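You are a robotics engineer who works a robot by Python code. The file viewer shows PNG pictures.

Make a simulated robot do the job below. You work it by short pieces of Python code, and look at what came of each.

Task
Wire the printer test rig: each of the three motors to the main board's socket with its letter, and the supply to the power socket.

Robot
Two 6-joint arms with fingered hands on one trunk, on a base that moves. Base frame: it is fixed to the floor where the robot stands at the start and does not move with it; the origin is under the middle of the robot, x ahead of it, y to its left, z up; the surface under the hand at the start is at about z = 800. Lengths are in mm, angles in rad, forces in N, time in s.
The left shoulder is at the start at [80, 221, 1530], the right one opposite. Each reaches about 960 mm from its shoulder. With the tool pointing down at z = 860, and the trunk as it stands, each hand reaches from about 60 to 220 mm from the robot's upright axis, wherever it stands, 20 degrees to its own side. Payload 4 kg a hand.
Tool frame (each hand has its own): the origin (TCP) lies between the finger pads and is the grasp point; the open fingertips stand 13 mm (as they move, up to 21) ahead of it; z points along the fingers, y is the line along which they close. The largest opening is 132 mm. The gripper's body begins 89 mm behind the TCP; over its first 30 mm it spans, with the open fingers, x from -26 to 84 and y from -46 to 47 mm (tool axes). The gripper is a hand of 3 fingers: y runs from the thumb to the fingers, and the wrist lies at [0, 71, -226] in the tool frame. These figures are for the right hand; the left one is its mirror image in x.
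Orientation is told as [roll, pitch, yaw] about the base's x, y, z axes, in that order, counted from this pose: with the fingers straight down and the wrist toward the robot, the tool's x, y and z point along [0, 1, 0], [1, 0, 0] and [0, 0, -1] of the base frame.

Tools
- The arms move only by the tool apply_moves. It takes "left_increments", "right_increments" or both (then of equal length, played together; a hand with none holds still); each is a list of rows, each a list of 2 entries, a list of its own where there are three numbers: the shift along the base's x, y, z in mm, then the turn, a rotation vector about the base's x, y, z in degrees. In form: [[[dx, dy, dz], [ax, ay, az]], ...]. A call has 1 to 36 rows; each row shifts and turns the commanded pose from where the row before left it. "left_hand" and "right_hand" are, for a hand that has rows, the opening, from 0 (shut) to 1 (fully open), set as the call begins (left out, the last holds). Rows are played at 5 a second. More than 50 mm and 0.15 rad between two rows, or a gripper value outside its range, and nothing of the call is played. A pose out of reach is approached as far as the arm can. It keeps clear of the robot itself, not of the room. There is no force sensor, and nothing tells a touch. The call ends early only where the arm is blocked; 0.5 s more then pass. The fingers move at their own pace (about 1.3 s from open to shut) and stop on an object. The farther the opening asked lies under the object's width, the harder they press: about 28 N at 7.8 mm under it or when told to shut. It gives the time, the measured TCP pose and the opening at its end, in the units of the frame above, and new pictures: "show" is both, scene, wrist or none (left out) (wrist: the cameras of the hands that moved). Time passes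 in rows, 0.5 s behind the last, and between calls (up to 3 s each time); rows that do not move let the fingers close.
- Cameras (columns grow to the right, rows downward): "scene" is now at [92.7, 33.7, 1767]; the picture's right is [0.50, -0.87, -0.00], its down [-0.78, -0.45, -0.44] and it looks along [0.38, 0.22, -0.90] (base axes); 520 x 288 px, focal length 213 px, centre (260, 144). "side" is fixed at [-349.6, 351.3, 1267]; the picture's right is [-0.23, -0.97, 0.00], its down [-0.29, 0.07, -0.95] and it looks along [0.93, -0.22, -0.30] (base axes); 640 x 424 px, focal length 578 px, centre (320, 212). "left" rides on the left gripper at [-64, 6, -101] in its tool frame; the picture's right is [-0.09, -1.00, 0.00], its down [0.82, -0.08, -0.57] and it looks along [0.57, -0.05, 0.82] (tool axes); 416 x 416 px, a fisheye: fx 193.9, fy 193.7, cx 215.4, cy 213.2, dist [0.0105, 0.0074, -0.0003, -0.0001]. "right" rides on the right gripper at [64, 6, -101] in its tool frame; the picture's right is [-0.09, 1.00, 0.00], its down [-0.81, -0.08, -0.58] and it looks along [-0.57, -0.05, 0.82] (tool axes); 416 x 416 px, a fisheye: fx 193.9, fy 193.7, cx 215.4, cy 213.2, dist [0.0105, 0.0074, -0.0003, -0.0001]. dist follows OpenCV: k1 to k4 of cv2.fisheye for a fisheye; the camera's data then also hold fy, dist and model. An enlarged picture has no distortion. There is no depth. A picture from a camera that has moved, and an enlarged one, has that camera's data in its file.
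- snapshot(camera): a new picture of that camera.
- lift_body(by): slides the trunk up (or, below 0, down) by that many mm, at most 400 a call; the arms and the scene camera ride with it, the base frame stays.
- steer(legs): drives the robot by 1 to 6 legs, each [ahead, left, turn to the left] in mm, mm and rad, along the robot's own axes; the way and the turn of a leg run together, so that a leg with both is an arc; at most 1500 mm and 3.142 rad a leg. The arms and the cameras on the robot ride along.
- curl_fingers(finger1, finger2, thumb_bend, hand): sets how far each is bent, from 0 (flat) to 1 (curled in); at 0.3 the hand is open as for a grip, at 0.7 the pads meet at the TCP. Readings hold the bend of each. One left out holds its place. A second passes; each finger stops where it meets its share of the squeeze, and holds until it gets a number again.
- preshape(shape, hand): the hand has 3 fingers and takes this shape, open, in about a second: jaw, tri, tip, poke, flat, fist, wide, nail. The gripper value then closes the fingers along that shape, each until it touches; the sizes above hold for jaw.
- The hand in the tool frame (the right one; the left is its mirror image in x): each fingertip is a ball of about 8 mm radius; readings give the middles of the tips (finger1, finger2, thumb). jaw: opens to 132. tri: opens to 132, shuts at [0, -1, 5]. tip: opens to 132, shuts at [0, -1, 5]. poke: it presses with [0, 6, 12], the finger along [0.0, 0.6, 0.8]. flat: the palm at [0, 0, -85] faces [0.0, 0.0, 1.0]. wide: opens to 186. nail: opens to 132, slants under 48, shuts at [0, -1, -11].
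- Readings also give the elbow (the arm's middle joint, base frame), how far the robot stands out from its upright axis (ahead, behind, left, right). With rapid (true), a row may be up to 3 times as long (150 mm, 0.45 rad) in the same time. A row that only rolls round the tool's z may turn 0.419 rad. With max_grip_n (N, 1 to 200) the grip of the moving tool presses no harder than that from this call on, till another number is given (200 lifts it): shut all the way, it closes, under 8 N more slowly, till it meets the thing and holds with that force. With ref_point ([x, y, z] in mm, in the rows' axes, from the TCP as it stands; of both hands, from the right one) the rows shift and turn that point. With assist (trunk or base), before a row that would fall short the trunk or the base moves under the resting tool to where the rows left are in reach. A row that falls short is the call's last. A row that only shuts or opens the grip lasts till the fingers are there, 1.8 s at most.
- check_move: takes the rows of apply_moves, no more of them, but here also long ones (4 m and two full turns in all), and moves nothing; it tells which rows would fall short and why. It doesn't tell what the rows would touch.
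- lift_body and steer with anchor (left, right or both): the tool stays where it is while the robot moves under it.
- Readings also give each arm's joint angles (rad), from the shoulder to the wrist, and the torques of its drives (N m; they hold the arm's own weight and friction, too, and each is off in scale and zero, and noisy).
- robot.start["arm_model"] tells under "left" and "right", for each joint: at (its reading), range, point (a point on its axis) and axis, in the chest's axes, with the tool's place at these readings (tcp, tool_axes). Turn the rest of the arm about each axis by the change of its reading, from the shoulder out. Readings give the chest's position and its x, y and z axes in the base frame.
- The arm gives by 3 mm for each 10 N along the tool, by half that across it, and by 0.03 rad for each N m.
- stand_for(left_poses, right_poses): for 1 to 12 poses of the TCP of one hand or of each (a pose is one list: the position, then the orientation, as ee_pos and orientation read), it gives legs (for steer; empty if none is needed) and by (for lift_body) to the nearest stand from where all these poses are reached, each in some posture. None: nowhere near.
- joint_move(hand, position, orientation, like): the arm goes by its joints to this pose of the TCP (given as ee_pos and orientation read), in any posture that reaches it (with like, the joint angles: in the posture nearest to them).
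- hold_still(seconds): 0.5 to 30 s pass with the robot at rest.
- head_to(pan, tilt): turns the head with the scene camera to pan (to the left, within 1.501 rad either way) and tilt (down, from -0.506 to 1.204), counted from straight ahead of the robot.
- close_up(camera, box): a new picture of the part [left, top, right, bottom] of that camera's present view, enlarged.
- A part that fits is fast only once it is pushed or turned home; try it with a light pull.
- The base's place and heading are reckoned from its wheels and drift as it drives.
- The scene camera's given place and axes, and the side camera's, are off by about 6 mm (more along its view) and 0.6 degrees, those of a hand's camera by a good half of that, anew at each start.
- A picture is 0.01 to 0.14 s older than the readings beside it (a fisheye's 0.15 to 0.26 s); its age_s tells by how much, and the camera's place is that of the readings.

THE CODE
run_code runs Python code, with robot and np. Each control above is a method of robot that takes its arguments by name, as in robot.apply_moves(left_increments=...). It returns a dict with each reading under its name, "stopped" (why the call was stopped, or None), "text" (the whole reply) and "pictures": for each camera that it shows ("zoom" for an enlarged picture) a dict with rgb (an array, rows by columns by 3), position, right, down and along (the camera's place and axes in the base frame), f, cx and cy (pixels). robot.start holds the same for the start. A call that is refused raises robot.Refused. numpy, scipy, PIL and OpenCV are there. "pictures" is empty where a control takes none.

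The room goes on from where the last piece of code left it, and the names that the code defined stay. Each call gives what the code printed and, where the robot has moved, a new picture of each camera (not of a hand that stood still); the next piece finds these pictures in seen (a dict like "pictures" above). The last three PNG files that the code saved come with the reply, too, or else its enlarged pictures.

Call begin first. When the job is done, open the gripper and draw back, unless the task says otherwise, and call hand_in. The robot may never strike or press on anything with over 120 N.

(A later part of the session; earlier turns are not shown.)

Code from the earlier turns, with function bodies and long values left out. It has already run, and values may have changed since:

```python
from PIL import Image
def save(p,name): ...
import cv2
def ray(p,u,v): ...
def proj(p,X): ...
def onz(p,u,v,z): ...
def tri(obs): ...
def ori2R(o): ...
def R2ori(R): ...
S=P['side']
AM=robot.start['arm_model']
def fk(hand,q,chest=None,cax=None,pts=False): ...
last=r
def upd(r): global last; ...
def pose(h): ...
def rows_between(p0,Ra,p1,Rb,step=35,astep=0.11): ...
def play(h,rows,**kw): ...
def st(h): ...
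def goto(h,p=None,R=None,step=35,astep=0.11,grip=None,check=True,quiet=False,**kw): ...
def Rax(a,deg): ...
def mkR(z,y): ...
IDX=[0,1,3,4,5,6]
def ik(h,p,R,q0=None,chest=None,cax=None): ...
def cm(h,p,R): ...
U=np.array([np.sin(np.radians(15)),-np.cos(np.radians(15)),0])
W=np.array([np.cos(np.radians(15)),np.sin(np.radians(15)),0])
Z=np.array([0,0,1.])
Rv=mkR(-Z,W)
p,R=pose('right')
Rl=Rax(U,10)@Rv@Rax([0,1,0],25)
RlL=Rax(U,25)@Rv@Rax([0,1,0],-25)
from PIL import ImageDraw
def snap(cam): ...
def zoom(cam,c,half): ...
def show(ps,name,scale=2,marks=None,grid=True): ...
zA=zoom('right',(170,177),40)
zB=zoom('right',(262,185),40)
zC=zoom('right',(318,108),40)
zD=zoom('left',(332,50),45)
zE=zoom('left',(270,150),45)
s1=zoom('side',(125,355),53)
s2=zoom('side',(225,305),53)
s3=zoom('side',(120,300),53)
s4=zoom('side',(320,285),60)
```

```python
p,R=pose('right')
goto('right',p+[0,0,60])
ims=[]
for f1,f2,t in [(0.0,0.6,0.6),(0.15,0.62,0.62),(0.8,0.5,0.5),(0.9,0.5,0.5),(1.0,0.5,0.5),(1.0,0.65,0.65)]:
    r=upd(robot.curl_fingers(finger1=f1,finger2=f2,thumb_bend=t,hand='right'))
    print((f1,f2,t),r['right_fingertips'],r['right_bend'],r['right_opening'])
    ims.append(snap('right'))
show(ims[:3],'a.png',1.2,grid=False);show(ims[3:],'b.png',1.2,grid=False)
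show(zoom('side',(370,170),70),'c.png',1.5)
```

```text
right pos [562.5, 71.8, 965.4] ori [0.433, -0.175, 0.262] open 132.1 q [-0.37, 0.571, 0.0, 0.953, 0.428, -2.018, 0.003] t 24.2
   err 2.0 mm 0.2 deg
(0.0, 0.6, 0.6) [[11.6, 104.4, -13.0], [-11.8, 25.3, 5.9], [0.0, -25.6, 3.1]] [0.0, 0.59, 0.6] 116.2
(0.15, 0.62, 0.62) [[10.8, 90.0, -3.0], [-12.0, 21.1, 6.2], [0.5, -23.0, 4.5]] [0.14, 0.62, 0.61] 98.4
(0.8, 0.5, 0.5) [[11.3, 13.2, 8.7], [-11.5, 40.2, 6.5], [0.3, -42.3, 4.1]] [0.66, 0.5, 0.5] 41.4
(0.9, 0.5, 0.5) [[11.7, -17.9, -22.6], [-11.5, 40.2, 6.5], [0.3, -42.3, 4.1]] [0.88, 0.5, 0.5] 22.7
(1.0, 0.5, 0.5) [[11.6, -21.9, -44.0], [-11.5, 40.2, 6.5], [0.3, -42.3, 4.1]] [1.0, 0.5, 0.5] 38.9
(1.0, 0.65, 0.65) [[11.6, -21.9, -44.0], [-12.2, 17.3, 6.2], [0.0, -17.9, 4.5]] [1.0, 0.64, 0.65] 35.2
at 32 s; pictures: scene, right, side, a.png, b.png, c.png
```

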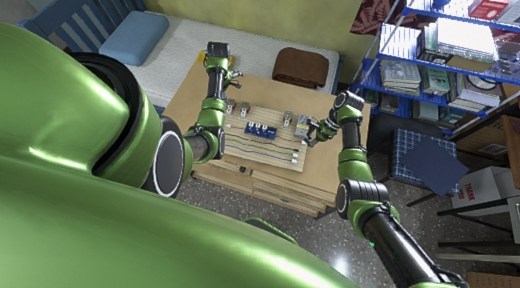

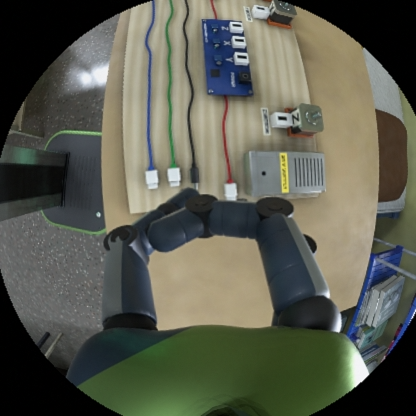

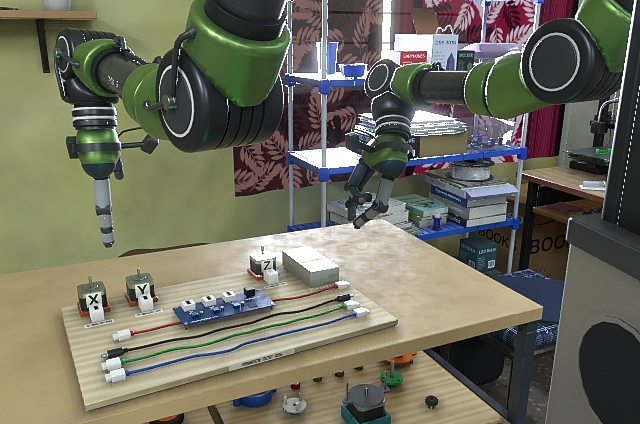

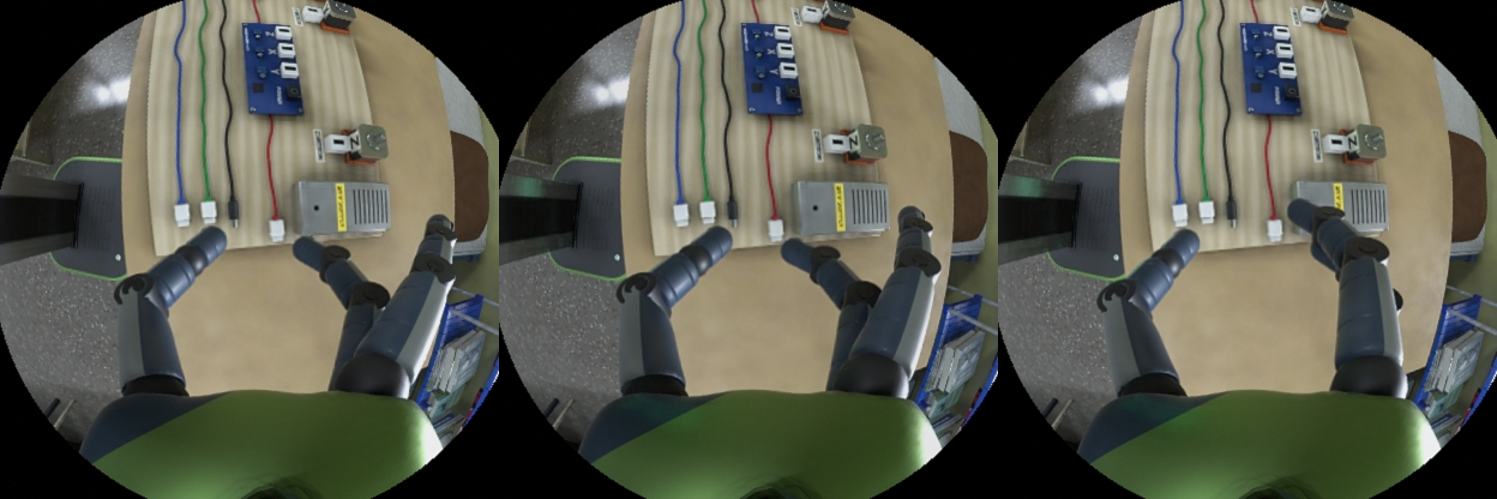

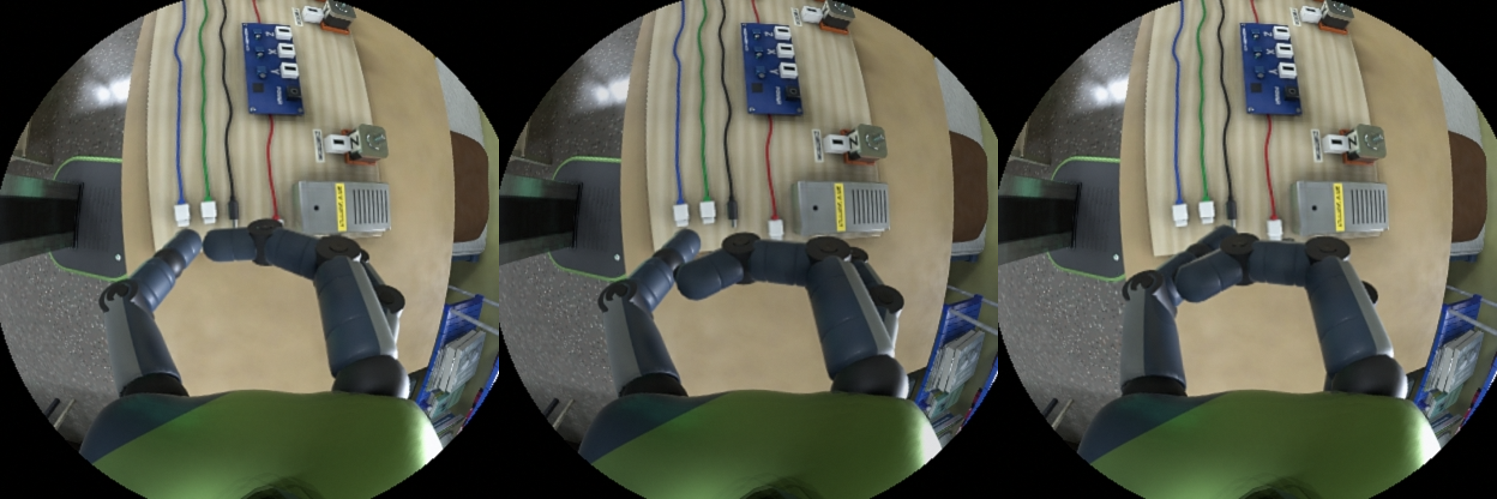

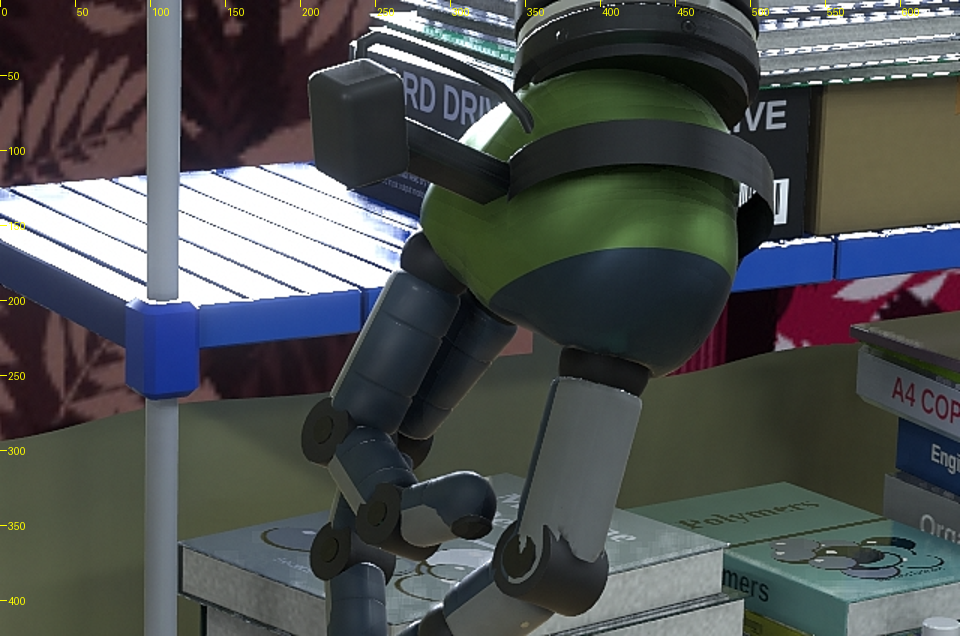

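```python
r=upd(robot.curl_fingers(finger2=0.3,thumb_bend=0.3,hand='right'))
r=upd(robot.preshape(shape='jaw',hand='right'))
show(s3,'a.png');show(s4,'b.png')
k=1.6
print('bZ',tri([(zD,113/k,458/k),(s2,197/2,393/2)]))
print('bX',tri([(zD,131/k,338/k),(s2,446/2,339/2)]))
print('bY',tri([(zD,154/k,185/k),(s2,687/2,287/2)]))
print('mZ',tri([(zC,220/2,524/2),(s2,1197/2,25/2)]))
```

```text
bZ (array([562.876, 358.887, 830.225]), array([2.354, 2.354]))
bX (array([572.13 , 324.508, 830.433]), array([2.062, 2.062]))
bY (array([581.528, 289.756, 830.633]), array([2.177, 2.177]))
mZ (array([660.332, 203.689, 827.177]), array([2.058, 2.058]))
at 34 s; pictures: scene, right, side, a.png, b.png
```

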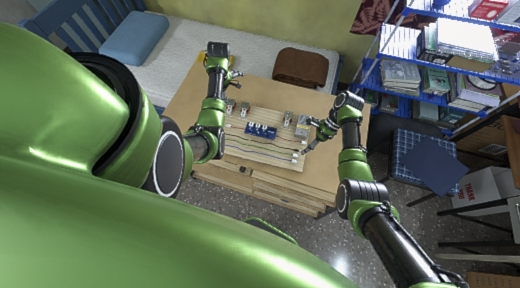

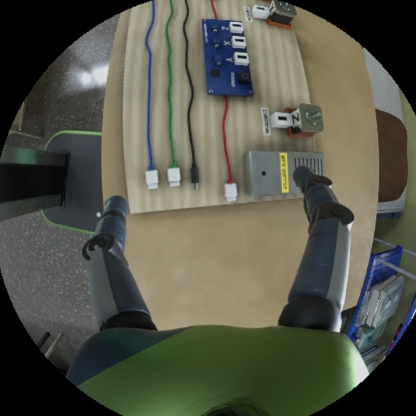

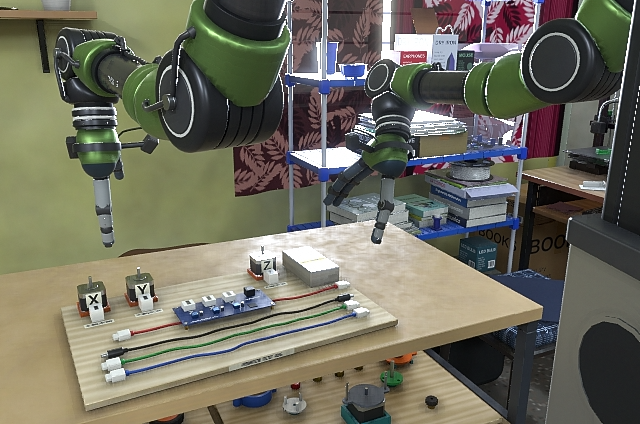

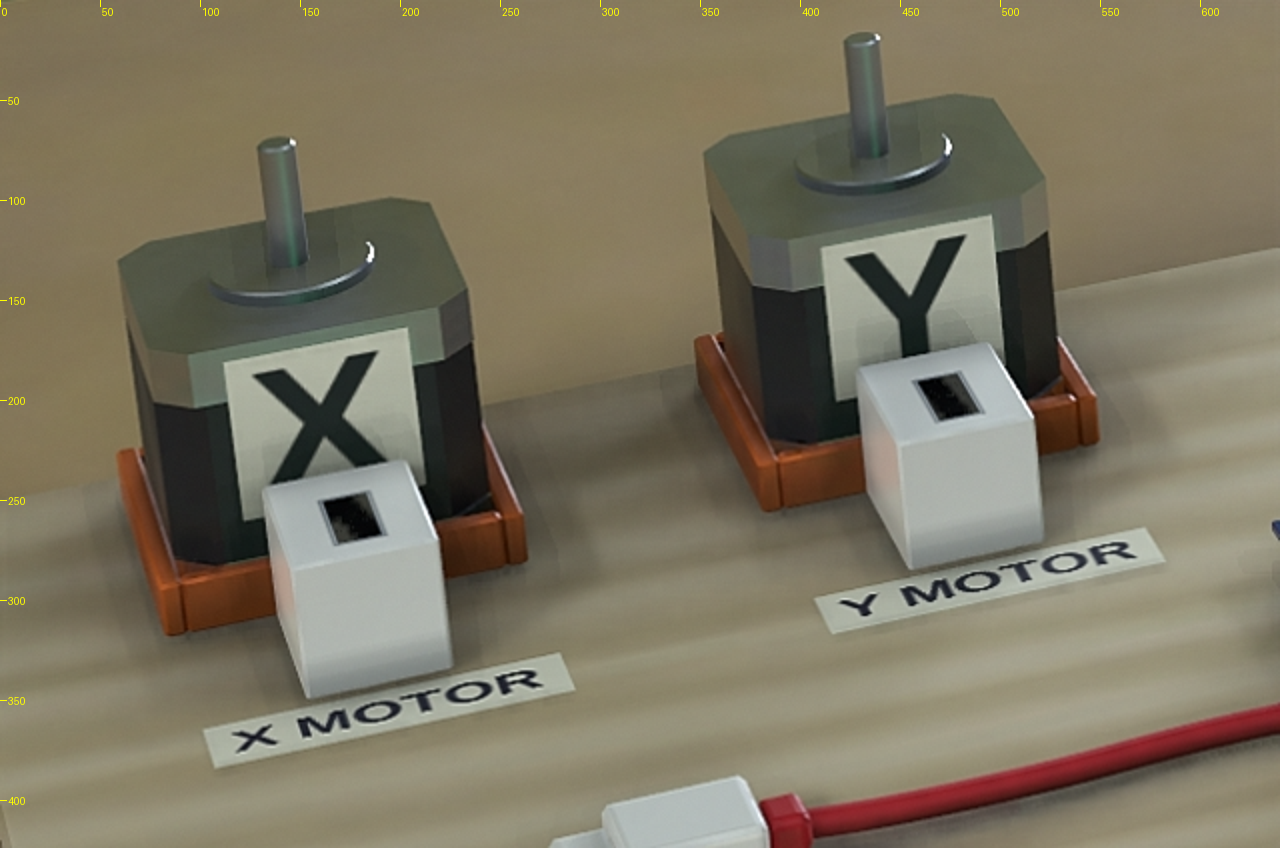

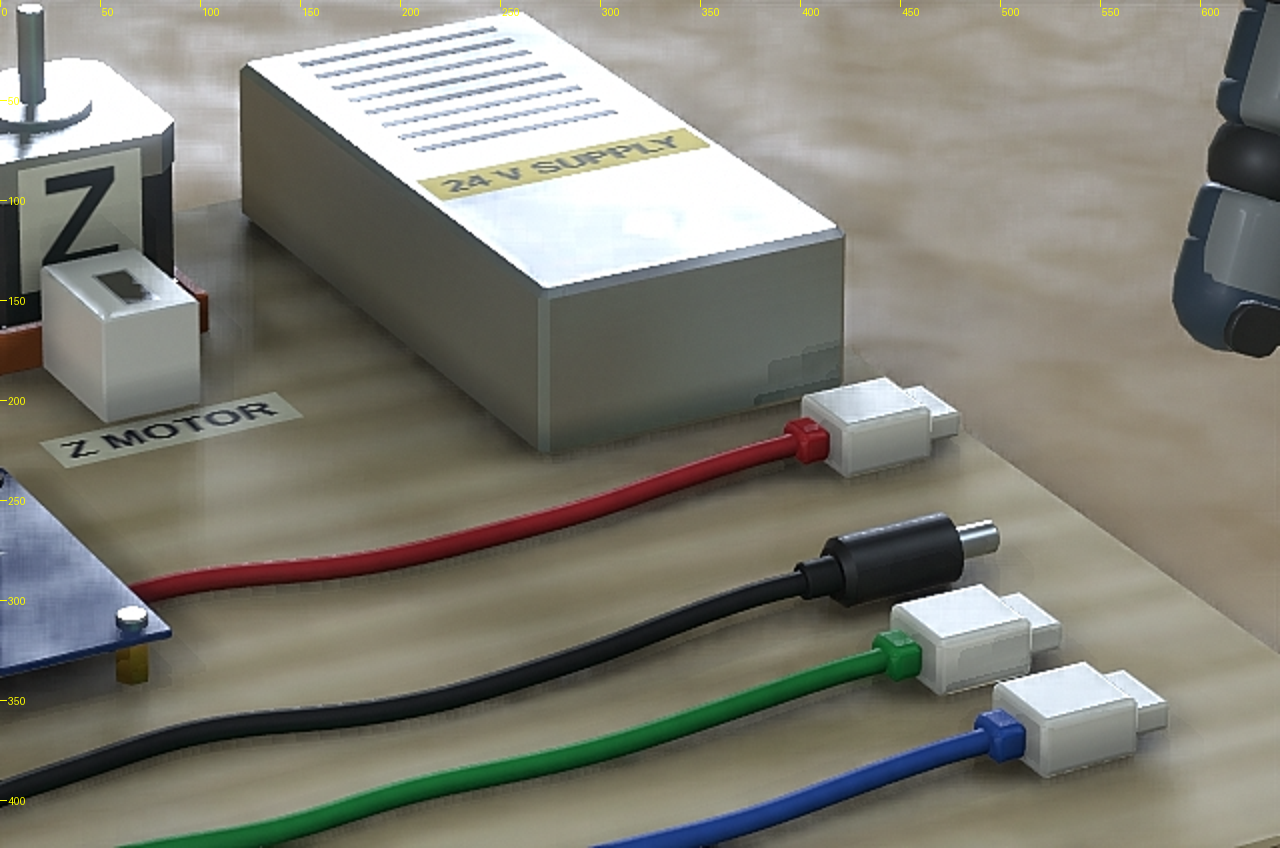

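```python
LM={'bZ':[562.9,358.9,831],'bX':[572.1,324.5,831],'bY':[581.5,289.8,831],'bP':[590,253,835],'mX':[581,508,831],'mY':[601,431,831],'mZ':[660,203,831]}
LM['sup']=list(onz(zB,633/2,311/2,841))
LM['mX']=list(tri([(s3,352/2,516/2),(zE,(1036-666)/1.6,560/1.6)])[0]);LM['mY']=list(tri([(s3,948/2,396/2),(zE,(1050-666)/1.6,170/1.6)])[0])
LM={k:np.array(v,float) for k,v in LM.items()};print(LM)
def rect(p,C,half=20,res=10,ax=None,ay=None):
    ax=U if ax is None else ax; ay=-W if ay is None else ay
    n=int(2*half*res);g=(np.arange(n)-(n-1)/2)/res
    X=np.array(C)[None,None]+g[None,:,None]*ax+g[:,None,None]*ay-p['position']
    a=X@p['right'];b=X@p['down'];c=X@p['along']
    if p.get('model')=='fisheye':
        r=np.hypot(a,b);th=np.arctan2(r,c);k=p['dist'];td=th*(1+k[0]*th**2+k[1]*th**4+k[2]*th**6+k[3]*th**8)
        mu=p['cx']+p['f']*td*a/r;mv=p['cy']+p['fy']*td*b/r
    else:
        mu=p['cx']+p['f']*a/c;mv=p['cy']+p['f']*b/c
    return cv2.remap(p['rgb'],(mu-OFF).astype(np.float32),(mv-OFF).astype(np.float32),cv2.INTER_CUBIC),g
OFF=0.0
def find_slot(p,C,name,half=16,res=10):
    im,g=rect(p,C,half,res);gr=cv2.GaussianBlur(cv2.cvtColor(im,cv2.COLOR_RGB2GRAY),(0,0),1.5).astype(float)
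    best=None
    for thr in range(25,170,8):
        n,lab,stt,cen=cv2.connectedComponentsWithStats((gr<thr).astype(np.uint8))
        for i in range(1,n):
            x,y,w_,h_,a=stt[i]/np.array([res,res,res,res,res*res])
            if name in('sup','bP'): ok=4<w_<8 and 4<h_<8 and a/(w_*h_)>0.68;sc=abs(a-28)
            else: ok=4<w_<8 and 10.5<h_<16 and a/(w_*h_)>0.8;sc=abs(a-72)
            if ok and (best is None or sc<best[0]): best=(sc,cen[i],w_,h_,a)
    if best is None: return None,im
    c=best[1];X=C+np.interp(c[0],np.arange(len(g)),g)*U-np.interp(c[1],np.arange(len(g)),g)*W
    im=im.copy();cv2.circle(im,(int(c[0]),int(c[1])),3,(255,0,255),-1)
    return X,im
OBS=[]
def observe(cam,names,log=None):
    p=snap(cam)
    for nme in names:
        c=proj(p,LM[nme])
        d=LM[nme]-p['position'];ang=np.degrees(np.arccos(d@p['along']/np.linalg.norm(d)))
        if cam!='side' and (ang>42 or np.linalg.norm(d)>330): continue
        z=zoom(cam,c,35 if cam!='side' else 53)
        X,im=find_slot(z,LM[nme],nme)
        if log is not None: log.append(cv2.resize(im,(160,160)))
        if X is None: continue
        d=X-z['position'];d/=np.linalg.norm(d)
        Rc=np.array([z['right'],z['down'],z['along']]).T
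        OBS.append(dict(cam=cam,name=nme,pos=np.array(z['position']),Rc=Rc,d=Rc.T@d,t=last['time_s']))
        print('   ',cam,nme,(X).round(1),end=';')
    print()
def sheet(log,name,cols=8):
    if not log: return
    h,w=log[0].shape[:2];rows=(len(log)+cols-1)//cols
    out=np.zeros((rows*h,cols*w,3),np.uint8)
    for i,im in enumerate(log): out[i//cols*h:(i//cols+1)*h,i%cols*w:(i%cols+1)*w]=im
    Image.fromarray(out).save(name)
CO={'right':np.array([64,6,-101.]),'left':np.array([-64,6,-101.])};CA={'right':np.array([-.57,-.05,.82]),'left':np.array([.57,-.05,.82])}
def reach(h,p,R):
    t=cm(h,p,R);return 'every row is in reach' in t,t
log=[]
observe('side',LM,log);observe('right',LM,log);observe('left',LM,log)
for p,R in [([610,200,950],Rax(U,20)@Rv@Rax([0,1,0],25)),([600,270,935],Rax(U,15)@Rv@Rax([0,1,0],40)),([600,250,940],Rax(Z,45)@Rax(U,10)@Rv),([620,220,940],Rax(Z,90)@Rv@Rax([0,1,0],10)),([600,170,940],Rax(Z,120)@Rv@Rax([0,1,0],10))]:
    ok,t=reach('right',np.array(p,float),R)
    if not ok: print(t);continue
    goto('right',np.array(p,float),R);observe('right',LM,log)
sheet(log,'a.png')
```

```text
{'bZ': array([562.9, 358.9, 831. ]), 'bX': array([572.1, 324.5, 831. ]), 'bY': array([581.5, 289.8, 831. ]), 'bP': array([590., 253., 835.]), 'mX': array([578.089, 507.79 , 829.25 ]), 'mY': array([599.053, 429.896, 829.337]), 'mZ': array([660., 203., 831.]), 'sup': array([636.943, 111.73 , 841.   ])}
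    side bZ [560.4 361.6 831. ];    side bX [569.3 326.9 831. ];    side bY [578.4 292.2 831. ];    side mX [579.5 510.2 829.3];    side mY [599.4 432.6 829.3];    side mZ [655.3 205.9 831. ];
    right mZ [656.3 199.9 831. ];    right sup [636.8 111.3 841. ];
    left mX [578.1 506.1 829.3];    left mY [599.  428.1 829.3];
right hand would fall short: row 4 (row 4: the arm is stretched; short by 24.0 mm and 0.035 rad; the last pose is in reach with the trunk moved by -50.0 mm; with assist the robot looks for a place from which the rows are in reach)
right fingertips at the last pose, as now bent (base frame): [[669.0, 229.0, 974.0], [681.0, 209.0, 966.0], [541.0, 182.0, 921.0]]
right hand would fall short: row 3, 4, 5 (row 3: the arm is stretched; short by 31.0 mm and 0.035 rad; the last pose is in reach with the trunk moved by -200.0 mm; with assist the robot looks for a place from which the rows are in reach)
right fingertips at the last pose, as now bent (base frame): [[660.0, 299.0, 956.0], [672.0, 282.0, 943.0], [528.0, 252.0, 912.0]]
right hand would fall short: row 3, 4, 5, 6 (row 3: the arm is stretched; short by 20.0 mm and 0.087 rad; no clear posture reaches the last pose from here; it does with the base 0.0 mm ahead and 300.0 to the left; with assist the robot looks for a place from which the rows are in reach)
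right fingertips at the last pose, as now bent (base frame): [[623.0, 316.0, 946.0], [646.0, 306.0, 948.0], [562.0, 185.0, 923.0]]
right hand would fall short: row 4, 5, 6, 7, 8, 9, 10, 11, 12 (row 4: the arm is stretched; short by 14.0 mm and 0.122 rad; no clear posture reaches the last pose from here; it does with the base 141.0 mm ahead and 141.0 to the left; with assist the robot looks for a place from which the rows are in reach)
right fingertips at the last pose, as now bent (base frame): [[587.0, 283.0, 936.0], [610.0, 292.0, 933.0], [637.0, 145.0, 936.0]]
right hand would fall short: row 5, 6, 7, 8, 9, 10, 11, 12, 13, 14, 15 (row 5: the arm is stretched; short by 8.0 mm and 0.14 rad; the last pose is in reach with the trunk moved by -150.0 mm; with assist the robot looks for a place from which the rows are in reach)
right fingertips at the last pose, as now bent (base frame): [[539.0, 209.0, 936.0], [553.0, 228.0, 933.0], [651.0, 114.0, 936.0]]
at 34 s; pictures: scene, side, a.png
```

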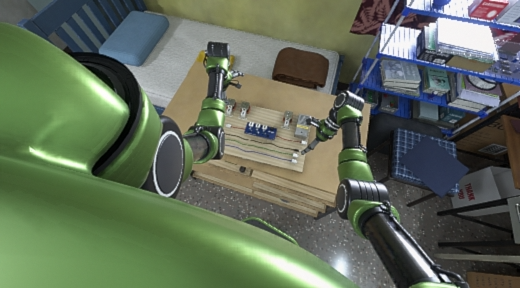

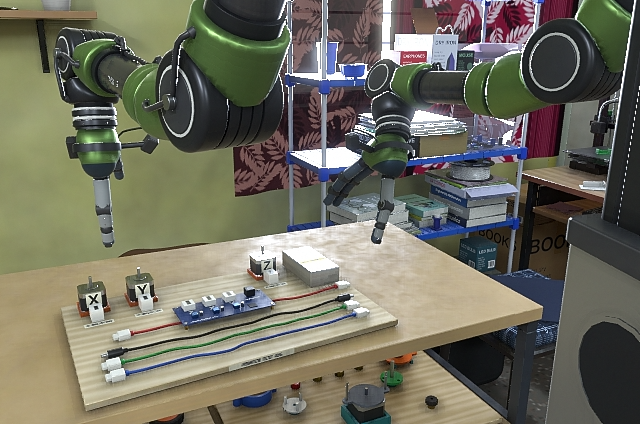

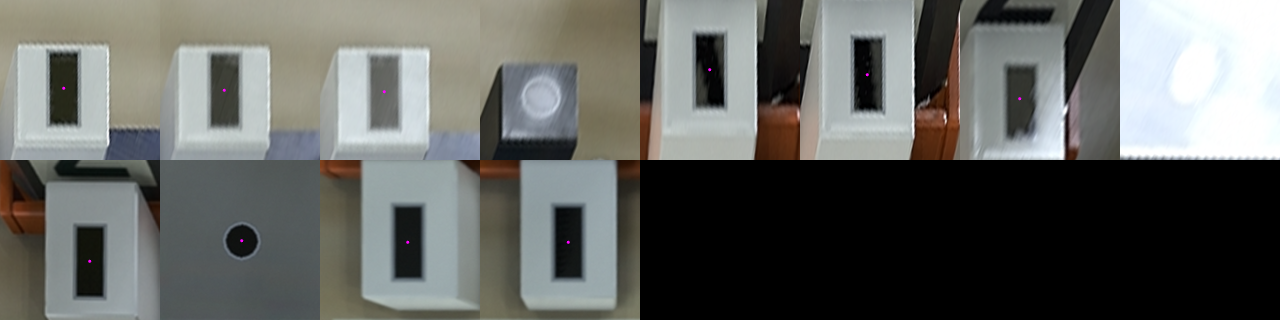

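```python
def uw(X): X=np.array(X,float);return np.array([X@U,X@W,X[2]])
def XY(u,w,z): return u*U+w*W+z*Z
for k,v in LM.items(): print(k,uw(v))
print('table edge',uw(onz(S,543,302,800)),uw(onz(S,112,423,800)))
print('motorY shaft',uw(tri([(s3,862/2,38/2),(zE,(783-666)/1.6,212/1.6)])[0]),'top',uw(tri([(s3,872/2,155/2),(zE,(818-666)/1.6,205/1.6)])[0]))
r=upd(robot.curl_fingers(finger1=0.66,thumb_bend=0.66,hand='right'))
pF=snap('right');show(pF,'a.png',2.5)
print(r['right_fingertips'])
r=upd(robot.head_to(pan=0.3,tilt=1.2));show(r['pictures']['scene'],'b.png',2)
```

```text
bZ [-200.982  636.61   831.   ]
bX [-165.373  636.593  831.   ]
bY [-129.422  636.692  831.   ]
bP [-91.676 635.377 835.   ]
mX [-340.866  689.817  829.25 ]
mY [-260.202  689.906  829.337]
mZ [-25.262 690.051 831.   ]
sup [ 56.93  644.158 841.   ]
table edge [374.962 394.088 800.   ] [-367.305  412.906  800.   ]
motorY shaft [-259.857  731.391  868.7  ] top [-260.208  730.876  850.502]
[[11.9, 15.9, 5.0], [-12.1, 73.8, 5.3], [0.3, -15.8, 4.0]]
at 37 s; pictures: scene, right, side, a.png, b.png
```

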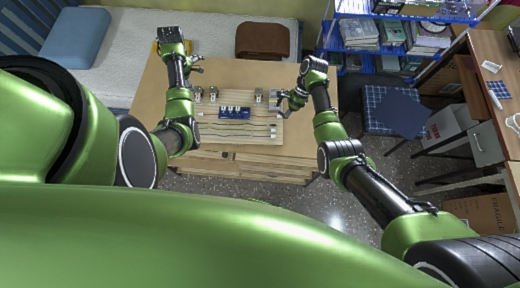

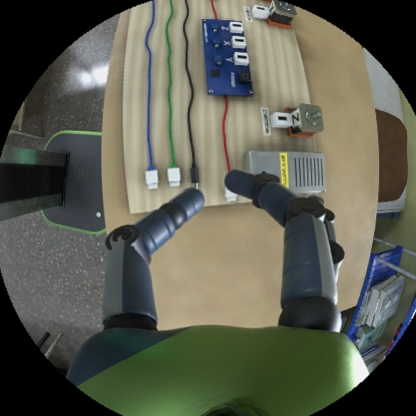

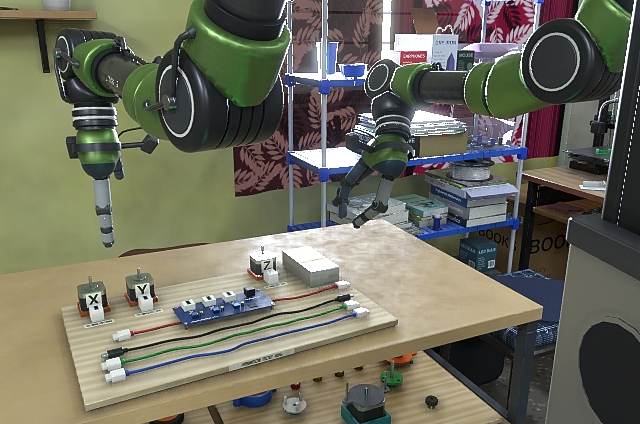

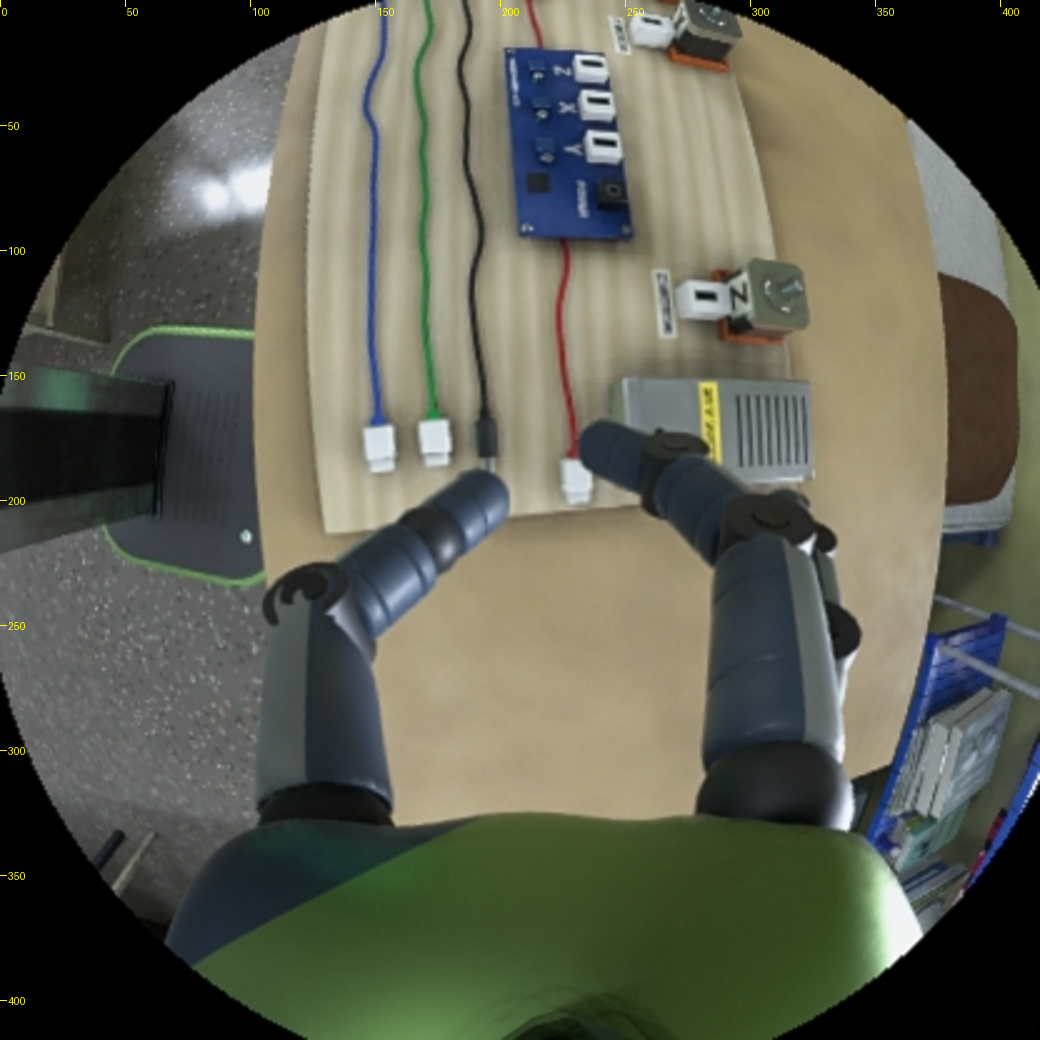

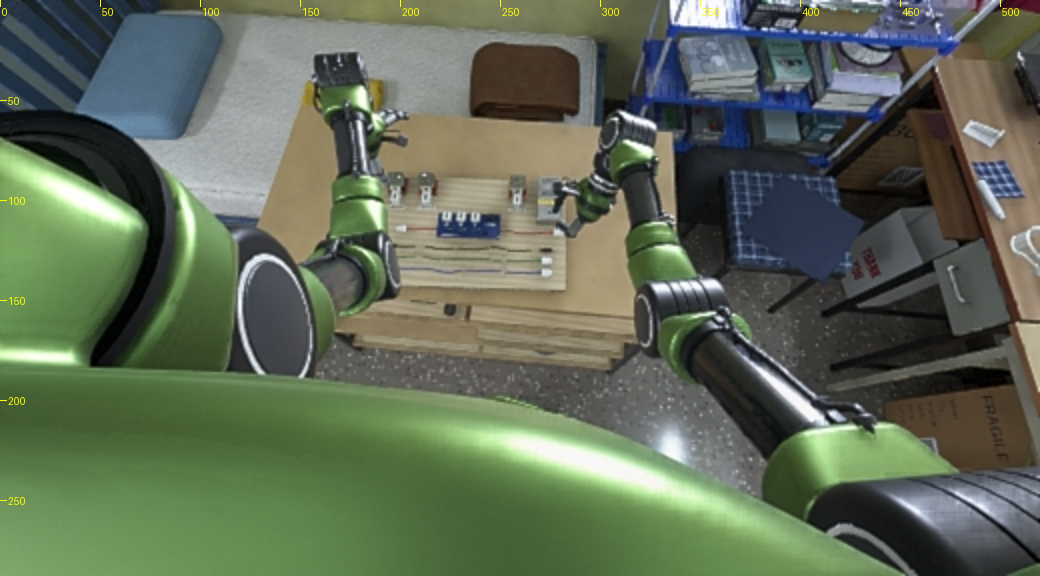

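```python
p,R=pose('right')
def totool(pic,u,v,x,p,R):
    o=R.T@(pic['position']-p);d=R.T@ray(pic,u,v);return o+d*(x-o[0])/d[0]
for n,(u,v),x in [('f tip',(608,447),12),('dip',(675,475),12),('pip',(765,548),12),('mcp',(772,795),12),('t tip',(480,500),0),('ip',(430,540),0),('t2',(318,612),0),('tb',(325,815),0)]:
    print(n,totool(pF,u/2.5,v/2.5,x,p,R))
SG={'right':1,'left':-1}
# hand 2 pose from plug frame
def pinchframe(h,sep):
    s=SG[h];sn=12/sep;cs=np.sqrt(1-sn*sn)
    m=np.array([s*sn,cs,0]);e=np.array([s*cs,-sn,0]);return m,e,np.array([s*6,-0.5,4.5])
def hand2(h,c,n,side,alpha,sep=26,three=False):
    # c grip point, n nose dir, side: world dir of camera side (perp n)
    n=n/np.linalg.norm(n);side=side-n*(side@n);side/=np.linalg.norm(side)
    a=np.radians(alpha);z=n*np.cos(a)-side*np.sin(a);e=side*np.cos(a)+n*np.sin(a)
    mt,et,ct=pinchframe(h,sep)
    if three: mt,et,ct=np.array([0,1.,0]),np.array([SG[h],0,0.]),np.array([0,-0.5,4.5])
    m=SG[h]*np.cross(z,e)
    R=np.array([e,m,z]).T@np.array([et,mt,[0,0,1]])
    return c-R@ct,R
def seeds(h):
    return [[0,.6,0,.9,a,b,c] for a in(-1.5,0,1.5) for b in(-1.3,1.3) for c in(-2,0,2)]
def stance(u,w,zc):
    return XY(u,w+5,zc),np.array([W,-U,Z])
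def best_ik(h,p,R,stn,sd=None):
    rg=np.array(AM[h]['range'])[IDX];out=[]
    for q0 in (sd or [[0,.6,0,.9,0,-1.3,c] for c in(-2,0,2)]+[[0,.6,0,.9,a,-1.3,0] for a in(-1.3,1.3)]):
        q,e=ik(h,p,R,q0,*stn)
        if e<1: out.append((min((q[IDX]-rg[:,0]).min(),(rg[:,1]-q[IDX]).min()),q))
    return max(out,key=lambda t:t[0]) if out else (-1,None)
import time
def poses_right_end(c=XY(20,560,915)):
    n=(U-Z)/2**.5
    L=[('right','pick',XY(55,500,815),mkR(-Z,-W)),('right','pickRed',XY(75,605,815),mkR(-Z,-W)),('right','ho',c,mkR((-Z-U),-W))]
    L+=[('left','ho',*hand2('left',c,n,-W,22))]
    for k in['bX','bY','mZ','sup']: L+=[('left',k,*hand2('left',LM[k]+[0,0,12],-Z,-W,22))]
    return L
t0=time.time()
for stn in [(0,40,1450),(0,40,1350),(100,40,1400),(-100,40,1400)]:
    print(stn)
    for h,nme,p,R in poses_right_end():
        m,q=best_ik(h,p,R,stance(*stn));print('  ',h,nme,round(m,2),q)
print(time.time()-t0)
```

```text
f tip [12.    17.136  9.845]
dip [12.    30.21  -6.698]
pip [ 12.     40.481 -35.148]
mcp [ 12.     26.001 -79.689]
t tip [  0.    -16.786   9.094]
ip [  0.    -27.301  -7.552]
t2 [  0.    -48.502 -31.183]
tb [  0.    -32.614 -75.528]
(0, 40, 1450)
   right pick 0.47 [-0.495 -0.079  0.     1.661 -0.375 -0.984 -2.534]
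   right pickRed 0.3 [-0.341  0.162  0.     1.382 -0.278 -0.897 -2.7  ]
   right ho 0.37 [-0.114 -0.03   0.     1.708 -2.495  0.882  0.206]
   left ho 0.28 [-0.303  0.073  0.     1.718  0.171 -1.727 -0.629]
   left bX 0.29 [-0.242  0.269  0.     1.324 -0.596 -1.718 -0.781]
   left bY 0.26 [-0.314  0.299  0.     1.282 -0.586 -1.748 -0.714]
   left mZ 0.34 [-0.457  0.617  0.     0.776 -0.544 -1.665 -0.49 ]
   left sup 0.23 [-0.62   0.617  0.     0.807 -0.499 -1.772 -0.365]
(0, 40, 1350)
   right pick 0.36 [-0.495 -0.066  0.     1.94  -0.326 -1.258 -2.645]
   right pickRed 0.22 [-0.341  0.165  0.     1.669 -0.234 -1.179 -2.785]
   right ho 0.26 [-0.114  0.009  0.     1.96  -2.6    1.123  0.399]
   left ho 0.0 [-0.303  0.14   0.     1.936  0.186 -2.007 -0.577]
   left bX 0.06 [-0.242  0.286  0.     1.593 -0.641 -1.951 -0.952]
   left bY 0.02 [-0.313  0.312  0.     1.555 -0.636 -1.982 -0.885]
   left mZ 0.06 [-0.457  0.57   0.     1.15  -0.586 -1.942 -0.67 ]
   left sup -1 None
(100, 40, 1400)
   right pick 0.63 [-0.713  0.07   0.     1.642 -0.468 -1.191 -2.37 ]
   right pickRed 0.48 [-0.538  0.273  0.     1.378 -0.385 -1.063 -2.518]
   right ho 0.44 [-0.368  0.043  0.     1.772  0.364 -0.88  -2.565]
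   left ho 0.09 [-0.056  0.051  0.     1.892  0.19  -1.919 -0.842]
   left bX 0.28 [-0.032  0.23   0.     1.524 -0.615 -1.73  -1.047]
   left bY 0.24 [-0.109  0.237  0.     1.514 -0.617 -1.772 -0.983]
   left mZ 0.22 [-0.29   0.451  0.     1.2   -0.597 -1.792 -0.773]
   left sup 0.08 [-0.465  0.412  0.     1.289 -0.58  -1.931 -0.651]
(-100, 40, 1400)
   right pick 0.1 [-0.213 -0.175  0.     1.9   -0.157 -1.047 -2.898]
   right pickRed -1 None
   right ho 0.48 [ 0.156 -0.015  0.     1.837 -2.379  1.163  0.079]
   left ho 0.2 [-0.518  0.201  0.     1.705  0.156 -1.806 -0.402]
   left bX 0.1 [-0.433  0.363  0.     1.335 -0.585 -1.91  -0.678]
   left bY 0.08 [-0.494  0.411  0.     1.262 -0.569 -1.923 -0.609]
   left mZ 0.29 [-0.6    0.823  0.     0.55  -0.501 -1.718 -0.357]
   left sup 0.29 [-0.746  0.951  0.     0.329 -0.442 -1.7   -0.187]
3.995687246322632
at 37 s; pictures: none, as the robot has not moved
```

```python
sc=r['pictures']['scene']
for z in(150,300): print('base front',uw(onz(sc,260,199,z)))
print('leg',uw(onz(sc,306,187,0)),uw(onz(sc,178,175,0)))
def caps(h,p,R,y1=16,y2=16,yt=16):
    s=SG[h];C=[]
    def fing(x,y):
        t=(y-16)/58
        pip=np.array([x,40+12*t,-39-5*t]);dip=np.array([x,29+38*t,-11-4*t]);tip=np.array([x,y,5.]);mcp=np.array([x,26,-84.])
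        return [(mcp,pip,10.),(pip,dip,9.3),(dip,tip,8.)]
    for nme,L in(('f1',fing(12*s,y1)),('f2',fing(-12*s,y2))): C+=[(nme+str(i),)+c for i,c in enumerate(L)]
    t=(yt-16)/58
    k=np.array([0,-48-8*t,-35-4*t]);ip=np.array([0,-27-40*t,-12-3*t]);tip=np.array([0,-yt,4.]);b=np.array([0,-33,-80.])
    C+=[('t0',b,k,11.),('t1',k,ip,9.5),('t2',ip,tip,8.)]
    C+=[('palm',np.array([0,-20,-113.]),np.array([0,20,-113.]),28.),('cam',np.array([s*30,6,-125.]),np.array([s*66,6,-108.]),19.),('wr',np.array([0,10,-140.]),np.array([0,71,-226.]),45.)]
    return [(n,p+R@a,p+R@b,rr) for n,a,b,rr in C]
TT=np.linspace(0,1,14)[:,None]
def segd(a,b,c,d):
    A=a+TT*(b-a);v=d-c;t=np.clip((A-c)@v/(v@v+1e-9),0,1)
    return np.linalg.norm(A-(c+t[:,None]*v),axis=1).min()
def clear(C1,C2,n=4):
    L=sorted((round(segd(a,b,c,d)-r1-r2,1),n1,n2) for n1,a,b,r1 in C1 for n2,c,d,r2 in C2)
    return [(float(a),b,c) for a,b,c in L[:n]]
c=XY(20,560,915);n=(U-Z)/2**.5;b=(U+Z)/2**.5
R1=mkR(-b,-W);p1=c+3*b+4.5*b
C1=caps('right',p1,R1,15,15,16)
for al in(0,15,25,35):
  for s in(2,4):
    p2,R2=hand2('left',c-s*n,n,-W,al)
    print(al,s,clear(C1,caps('left',p2,R2,11.5,74,12)),clear(C1,caps('left',p2,R2,18,74,18),2))
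```

```text
base front [ -1.977 277.485 150.   ]
base front [ -1.352 260.28  300.   ]
leg [372.31  405.621   0.   ] [-698.955  464.437    0.   ]
0 2 [(-11.7, 't0', 'f22'), (-2.3, 't1', 'f22'), (1.4, 't0', 'f21'), (2.7, 't2', 'f12')] [(-11.7, 't0', 'f22'), (-2.3, 't1', 'f22')]
0 4 [(-11.1, 't0', 'f22'), (-1.7, 't1', 'f22'), (3.0, 't2', 'f12'), (3.3, 't0', 'f21')] [(-11.1, 't0', 'f22'), (-1.7, 't1', 'f22')]
15 2 [(-3.4, 't0', 'f22'), (2.6, 't2', 'f12'), (3.6, 't1', 'f22'), (5.5, 'f22', 'f12')] [(-3.4, 't0', 'f22'), (3.5, 't2', 'f12')]
15 4 [(-1.5, 't0', 'f22'), (2.9, 't2', 'f12'), (4.6, 'f22', 'f12'), (5.0, 't1', 'f22')] [(-1.5, 't0', 'f22'), (3.9, 't2', 'f12')]
25 2 [(2.6, 't2', 'f12'), (4.0, 't0', 'f22'), (5.4, 'f22', 'f12'), (6.7, 'f22', 't2')] [(3.7, 't2', 'f12'), (4.0, 't0', 'f22')]
25 4 [(2.8, 't2', 'f12'), (4.6, 'f22', 'f12'), (6.0, 't0', 'f22'), (6.2, 'f22', 't2')] [(4.1, 't2', 'f12'), (6.0, 't0', 'f22')]
35 2 [(2.5, 't2', 'f12'), (5.2, 'f22', 'f12'), (6.5, 'f22', 't2'), (7.3, 't2', 't2')] [(4.0, 't2', 'f12'), (6.8, 't1', 'f12')]
35 4 [(2.8, 't2', 'f12'), (4.5, 'f22', 'f12'), (6.0, 'f22', 't2'), (7.6, 't2', 't2')] [(4.4, 't2', 'f12'), (7.2, 't1', 'f12')]
at 37 s; pictures: none, as the robot has not moved
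```

```python
r=upd(robot.preshape(shape='jaw',hand='right'))
r=upd(robot.steer(legs=[[0,0,0.2618],[40,-20,0]]))
print(r['robot x, y, heading'],r['chest position']);st('left');st('right')
r=upd(robot.head_to(pan=0.15,tilt=1.05))
```

```text
[45.3, -5.8, 0.263] [43.9, -4.7, 1529.5]
left pos [496.8, 603.9, 1002.3] ori [-0.004, -0.498, 0.268] open 132.0 q [0.485, 0.426, 0.0, 1.346, -0.098, -1.946, -0.511] t 40.6
right pos [565.3, 206.9, 965.3] ori [0.43, -0.179, 0.53] open 132.1 q [-0.372, 0.567, 0.0, 0.958, 0.428, -2.018, 0.005] t 40.6
at 42 s; pictures: scene, right, left, side
```

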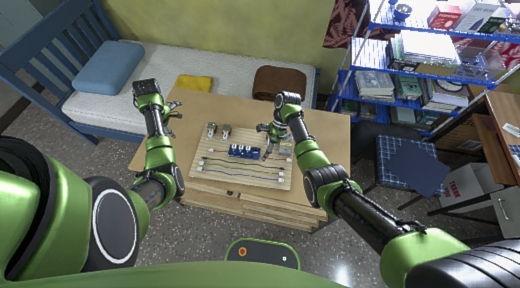

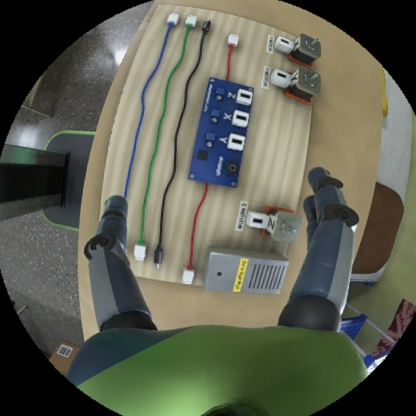

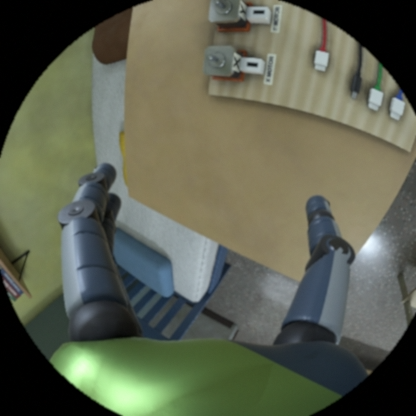

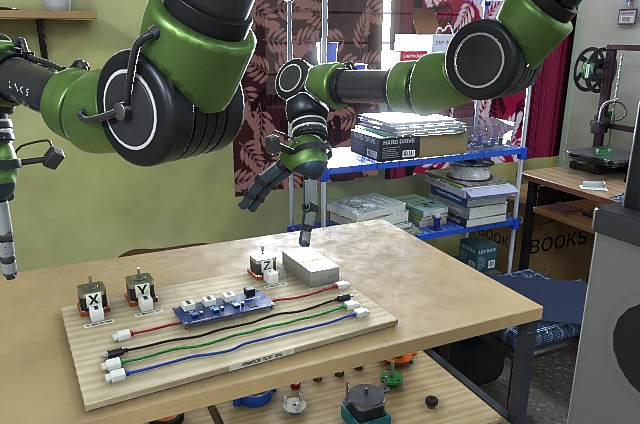

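```python
OBS.clear();log=[]
observe('side',LM,log);observe('right',LM,log)
def trygo(h,p,R,**kw):
    ok,t=reach(h,np.array(p,float),R)
    if not ok: print('NO:',t.split('\n')[0]);return False
    goto(h,np.array(p,float),R,**kw);return True
for p,R in [(XY(-60,640,925),Rax(U,20)@Rv@Rax([0,1,0],35)),(XY(-40,630,925),Rax(U,15)@Rax(Z,45)@Rv@Rax([0,1,0],15)),(XY(-20,600,925),Rax(U,15)@Rax(Z,90)@Rv@Rax([0,1,0],-5)),(XY(0,620,925),Rax(Z,135)@Rv@Rax([0,1,0],0)),(XY(-60,640,925),Rax(Z,170)@Rv@Rax([0,1,0],20))]:
    if trygo('right',p,R): observe('right',LM,log)
sheet(log,'a.png')
```

```text
side bZ [560.4 361.6 831. ];    side bX [569.3 326.9 831. ];    side bY [578.4 292.2 831. ];    side mX [579.5 510.2 829.3];    side mY [599.4 432.7 829.3];    side mZ [655.3 205.8 831. ];
    right bZ [563.4 359.6 831. ];    right bX [572.3 325.8 831. ];    right bY [581.2 292.  831. ];    right bP [590.3 256.2 835. ];    right mZ [655.3 207.5 831. ];    right sup [636.1 118.7 841. ];
right pos [603.2, 222.0, 926.1] ori [0.612, -0.351, 0.26] open 132.1 q [-0.309, 0.508, 0.0, 0.888, 0.571, -1.656, -0.03] t 42.9
   err 2.0 mm 0.2 deg
    right bZ [568.3 363.8 831. ];    right bX [576.8 329.4 831. ];    right bY [585.3 295.2 831. ];    right bP [594. 259. 835.];    right mZ [657.8 209.9 831. ];    right sup [636.9 122.5 841. ];
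right pos [597.9, 204.0, 923.1] ori [0.071, -0.185, 1.065] open 132.1 q [-0.489, 0.792, 0.0, 0.49, -0.099, -1.787, -0.339] t 45.0
   err 3.0 mm 0.2 deg
    right bX [570.5 320.1 831. ];    right bY [579.9 287.1 831. ];    right bP [589.4 251.9 835. ];    right mZ [655.4 204.3 831. ];    right sup [638.2 114.7 841. ];
right pos [574.6, 173.2, 925.7] ori [-0.34, 0.004, 1.834] open 132.1 q [-0.682, 0.396, 0.0, 1.11, -0.735, -1.731, -0.799] t 47.7
   err 1.6 mm 0.6 deg
    right bX [572.7 323.8 831. ];    right bY [581.5 289.6 831. ];    right bP [590.1 253.3 835. ];    right mZ [655.2 205.  831. ];    right sup [637.  116.7 841. ];
right pos [598.3, 162.5, 923.8] ori [-0.003, -0.003, 2.615] open 132.1 q [-0.569, 0.433, 0.0, 1.093, -0.691, -1.398, -1.696] t 49.9
   err 2.4 mm 0.3 deg
    right bX [571.5 321.9 831. ];    right bY [580.6 288.3 831. ];    right bP [590. 252. 835.];    right mZ [654.9 204.3 831. ];    right sup [636.6 116.5 841. ];
right pos [602.6, 221.4, 927.4] ori [0.348, -0.001, -3.051] open 132.1 q [-0.693, 0.77, 0.0, 0.471, -0.826, -1.119, -2.066] t 52.9
   err 3.3 mm 0.2 deg
    right bZ [563.5 355.8 831. ];    right bX [572.5 322.1 831. ];    right bY [581.5 288.4 831. ];    right bP [591.  252.6 835. ];    right mY [597.6 425.3 829.3];    right mZ [656.  204.1 831. ];    right sup [636.9 114.9 841. ];
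at 53 s; pictures: scene, right, side, a.png
```

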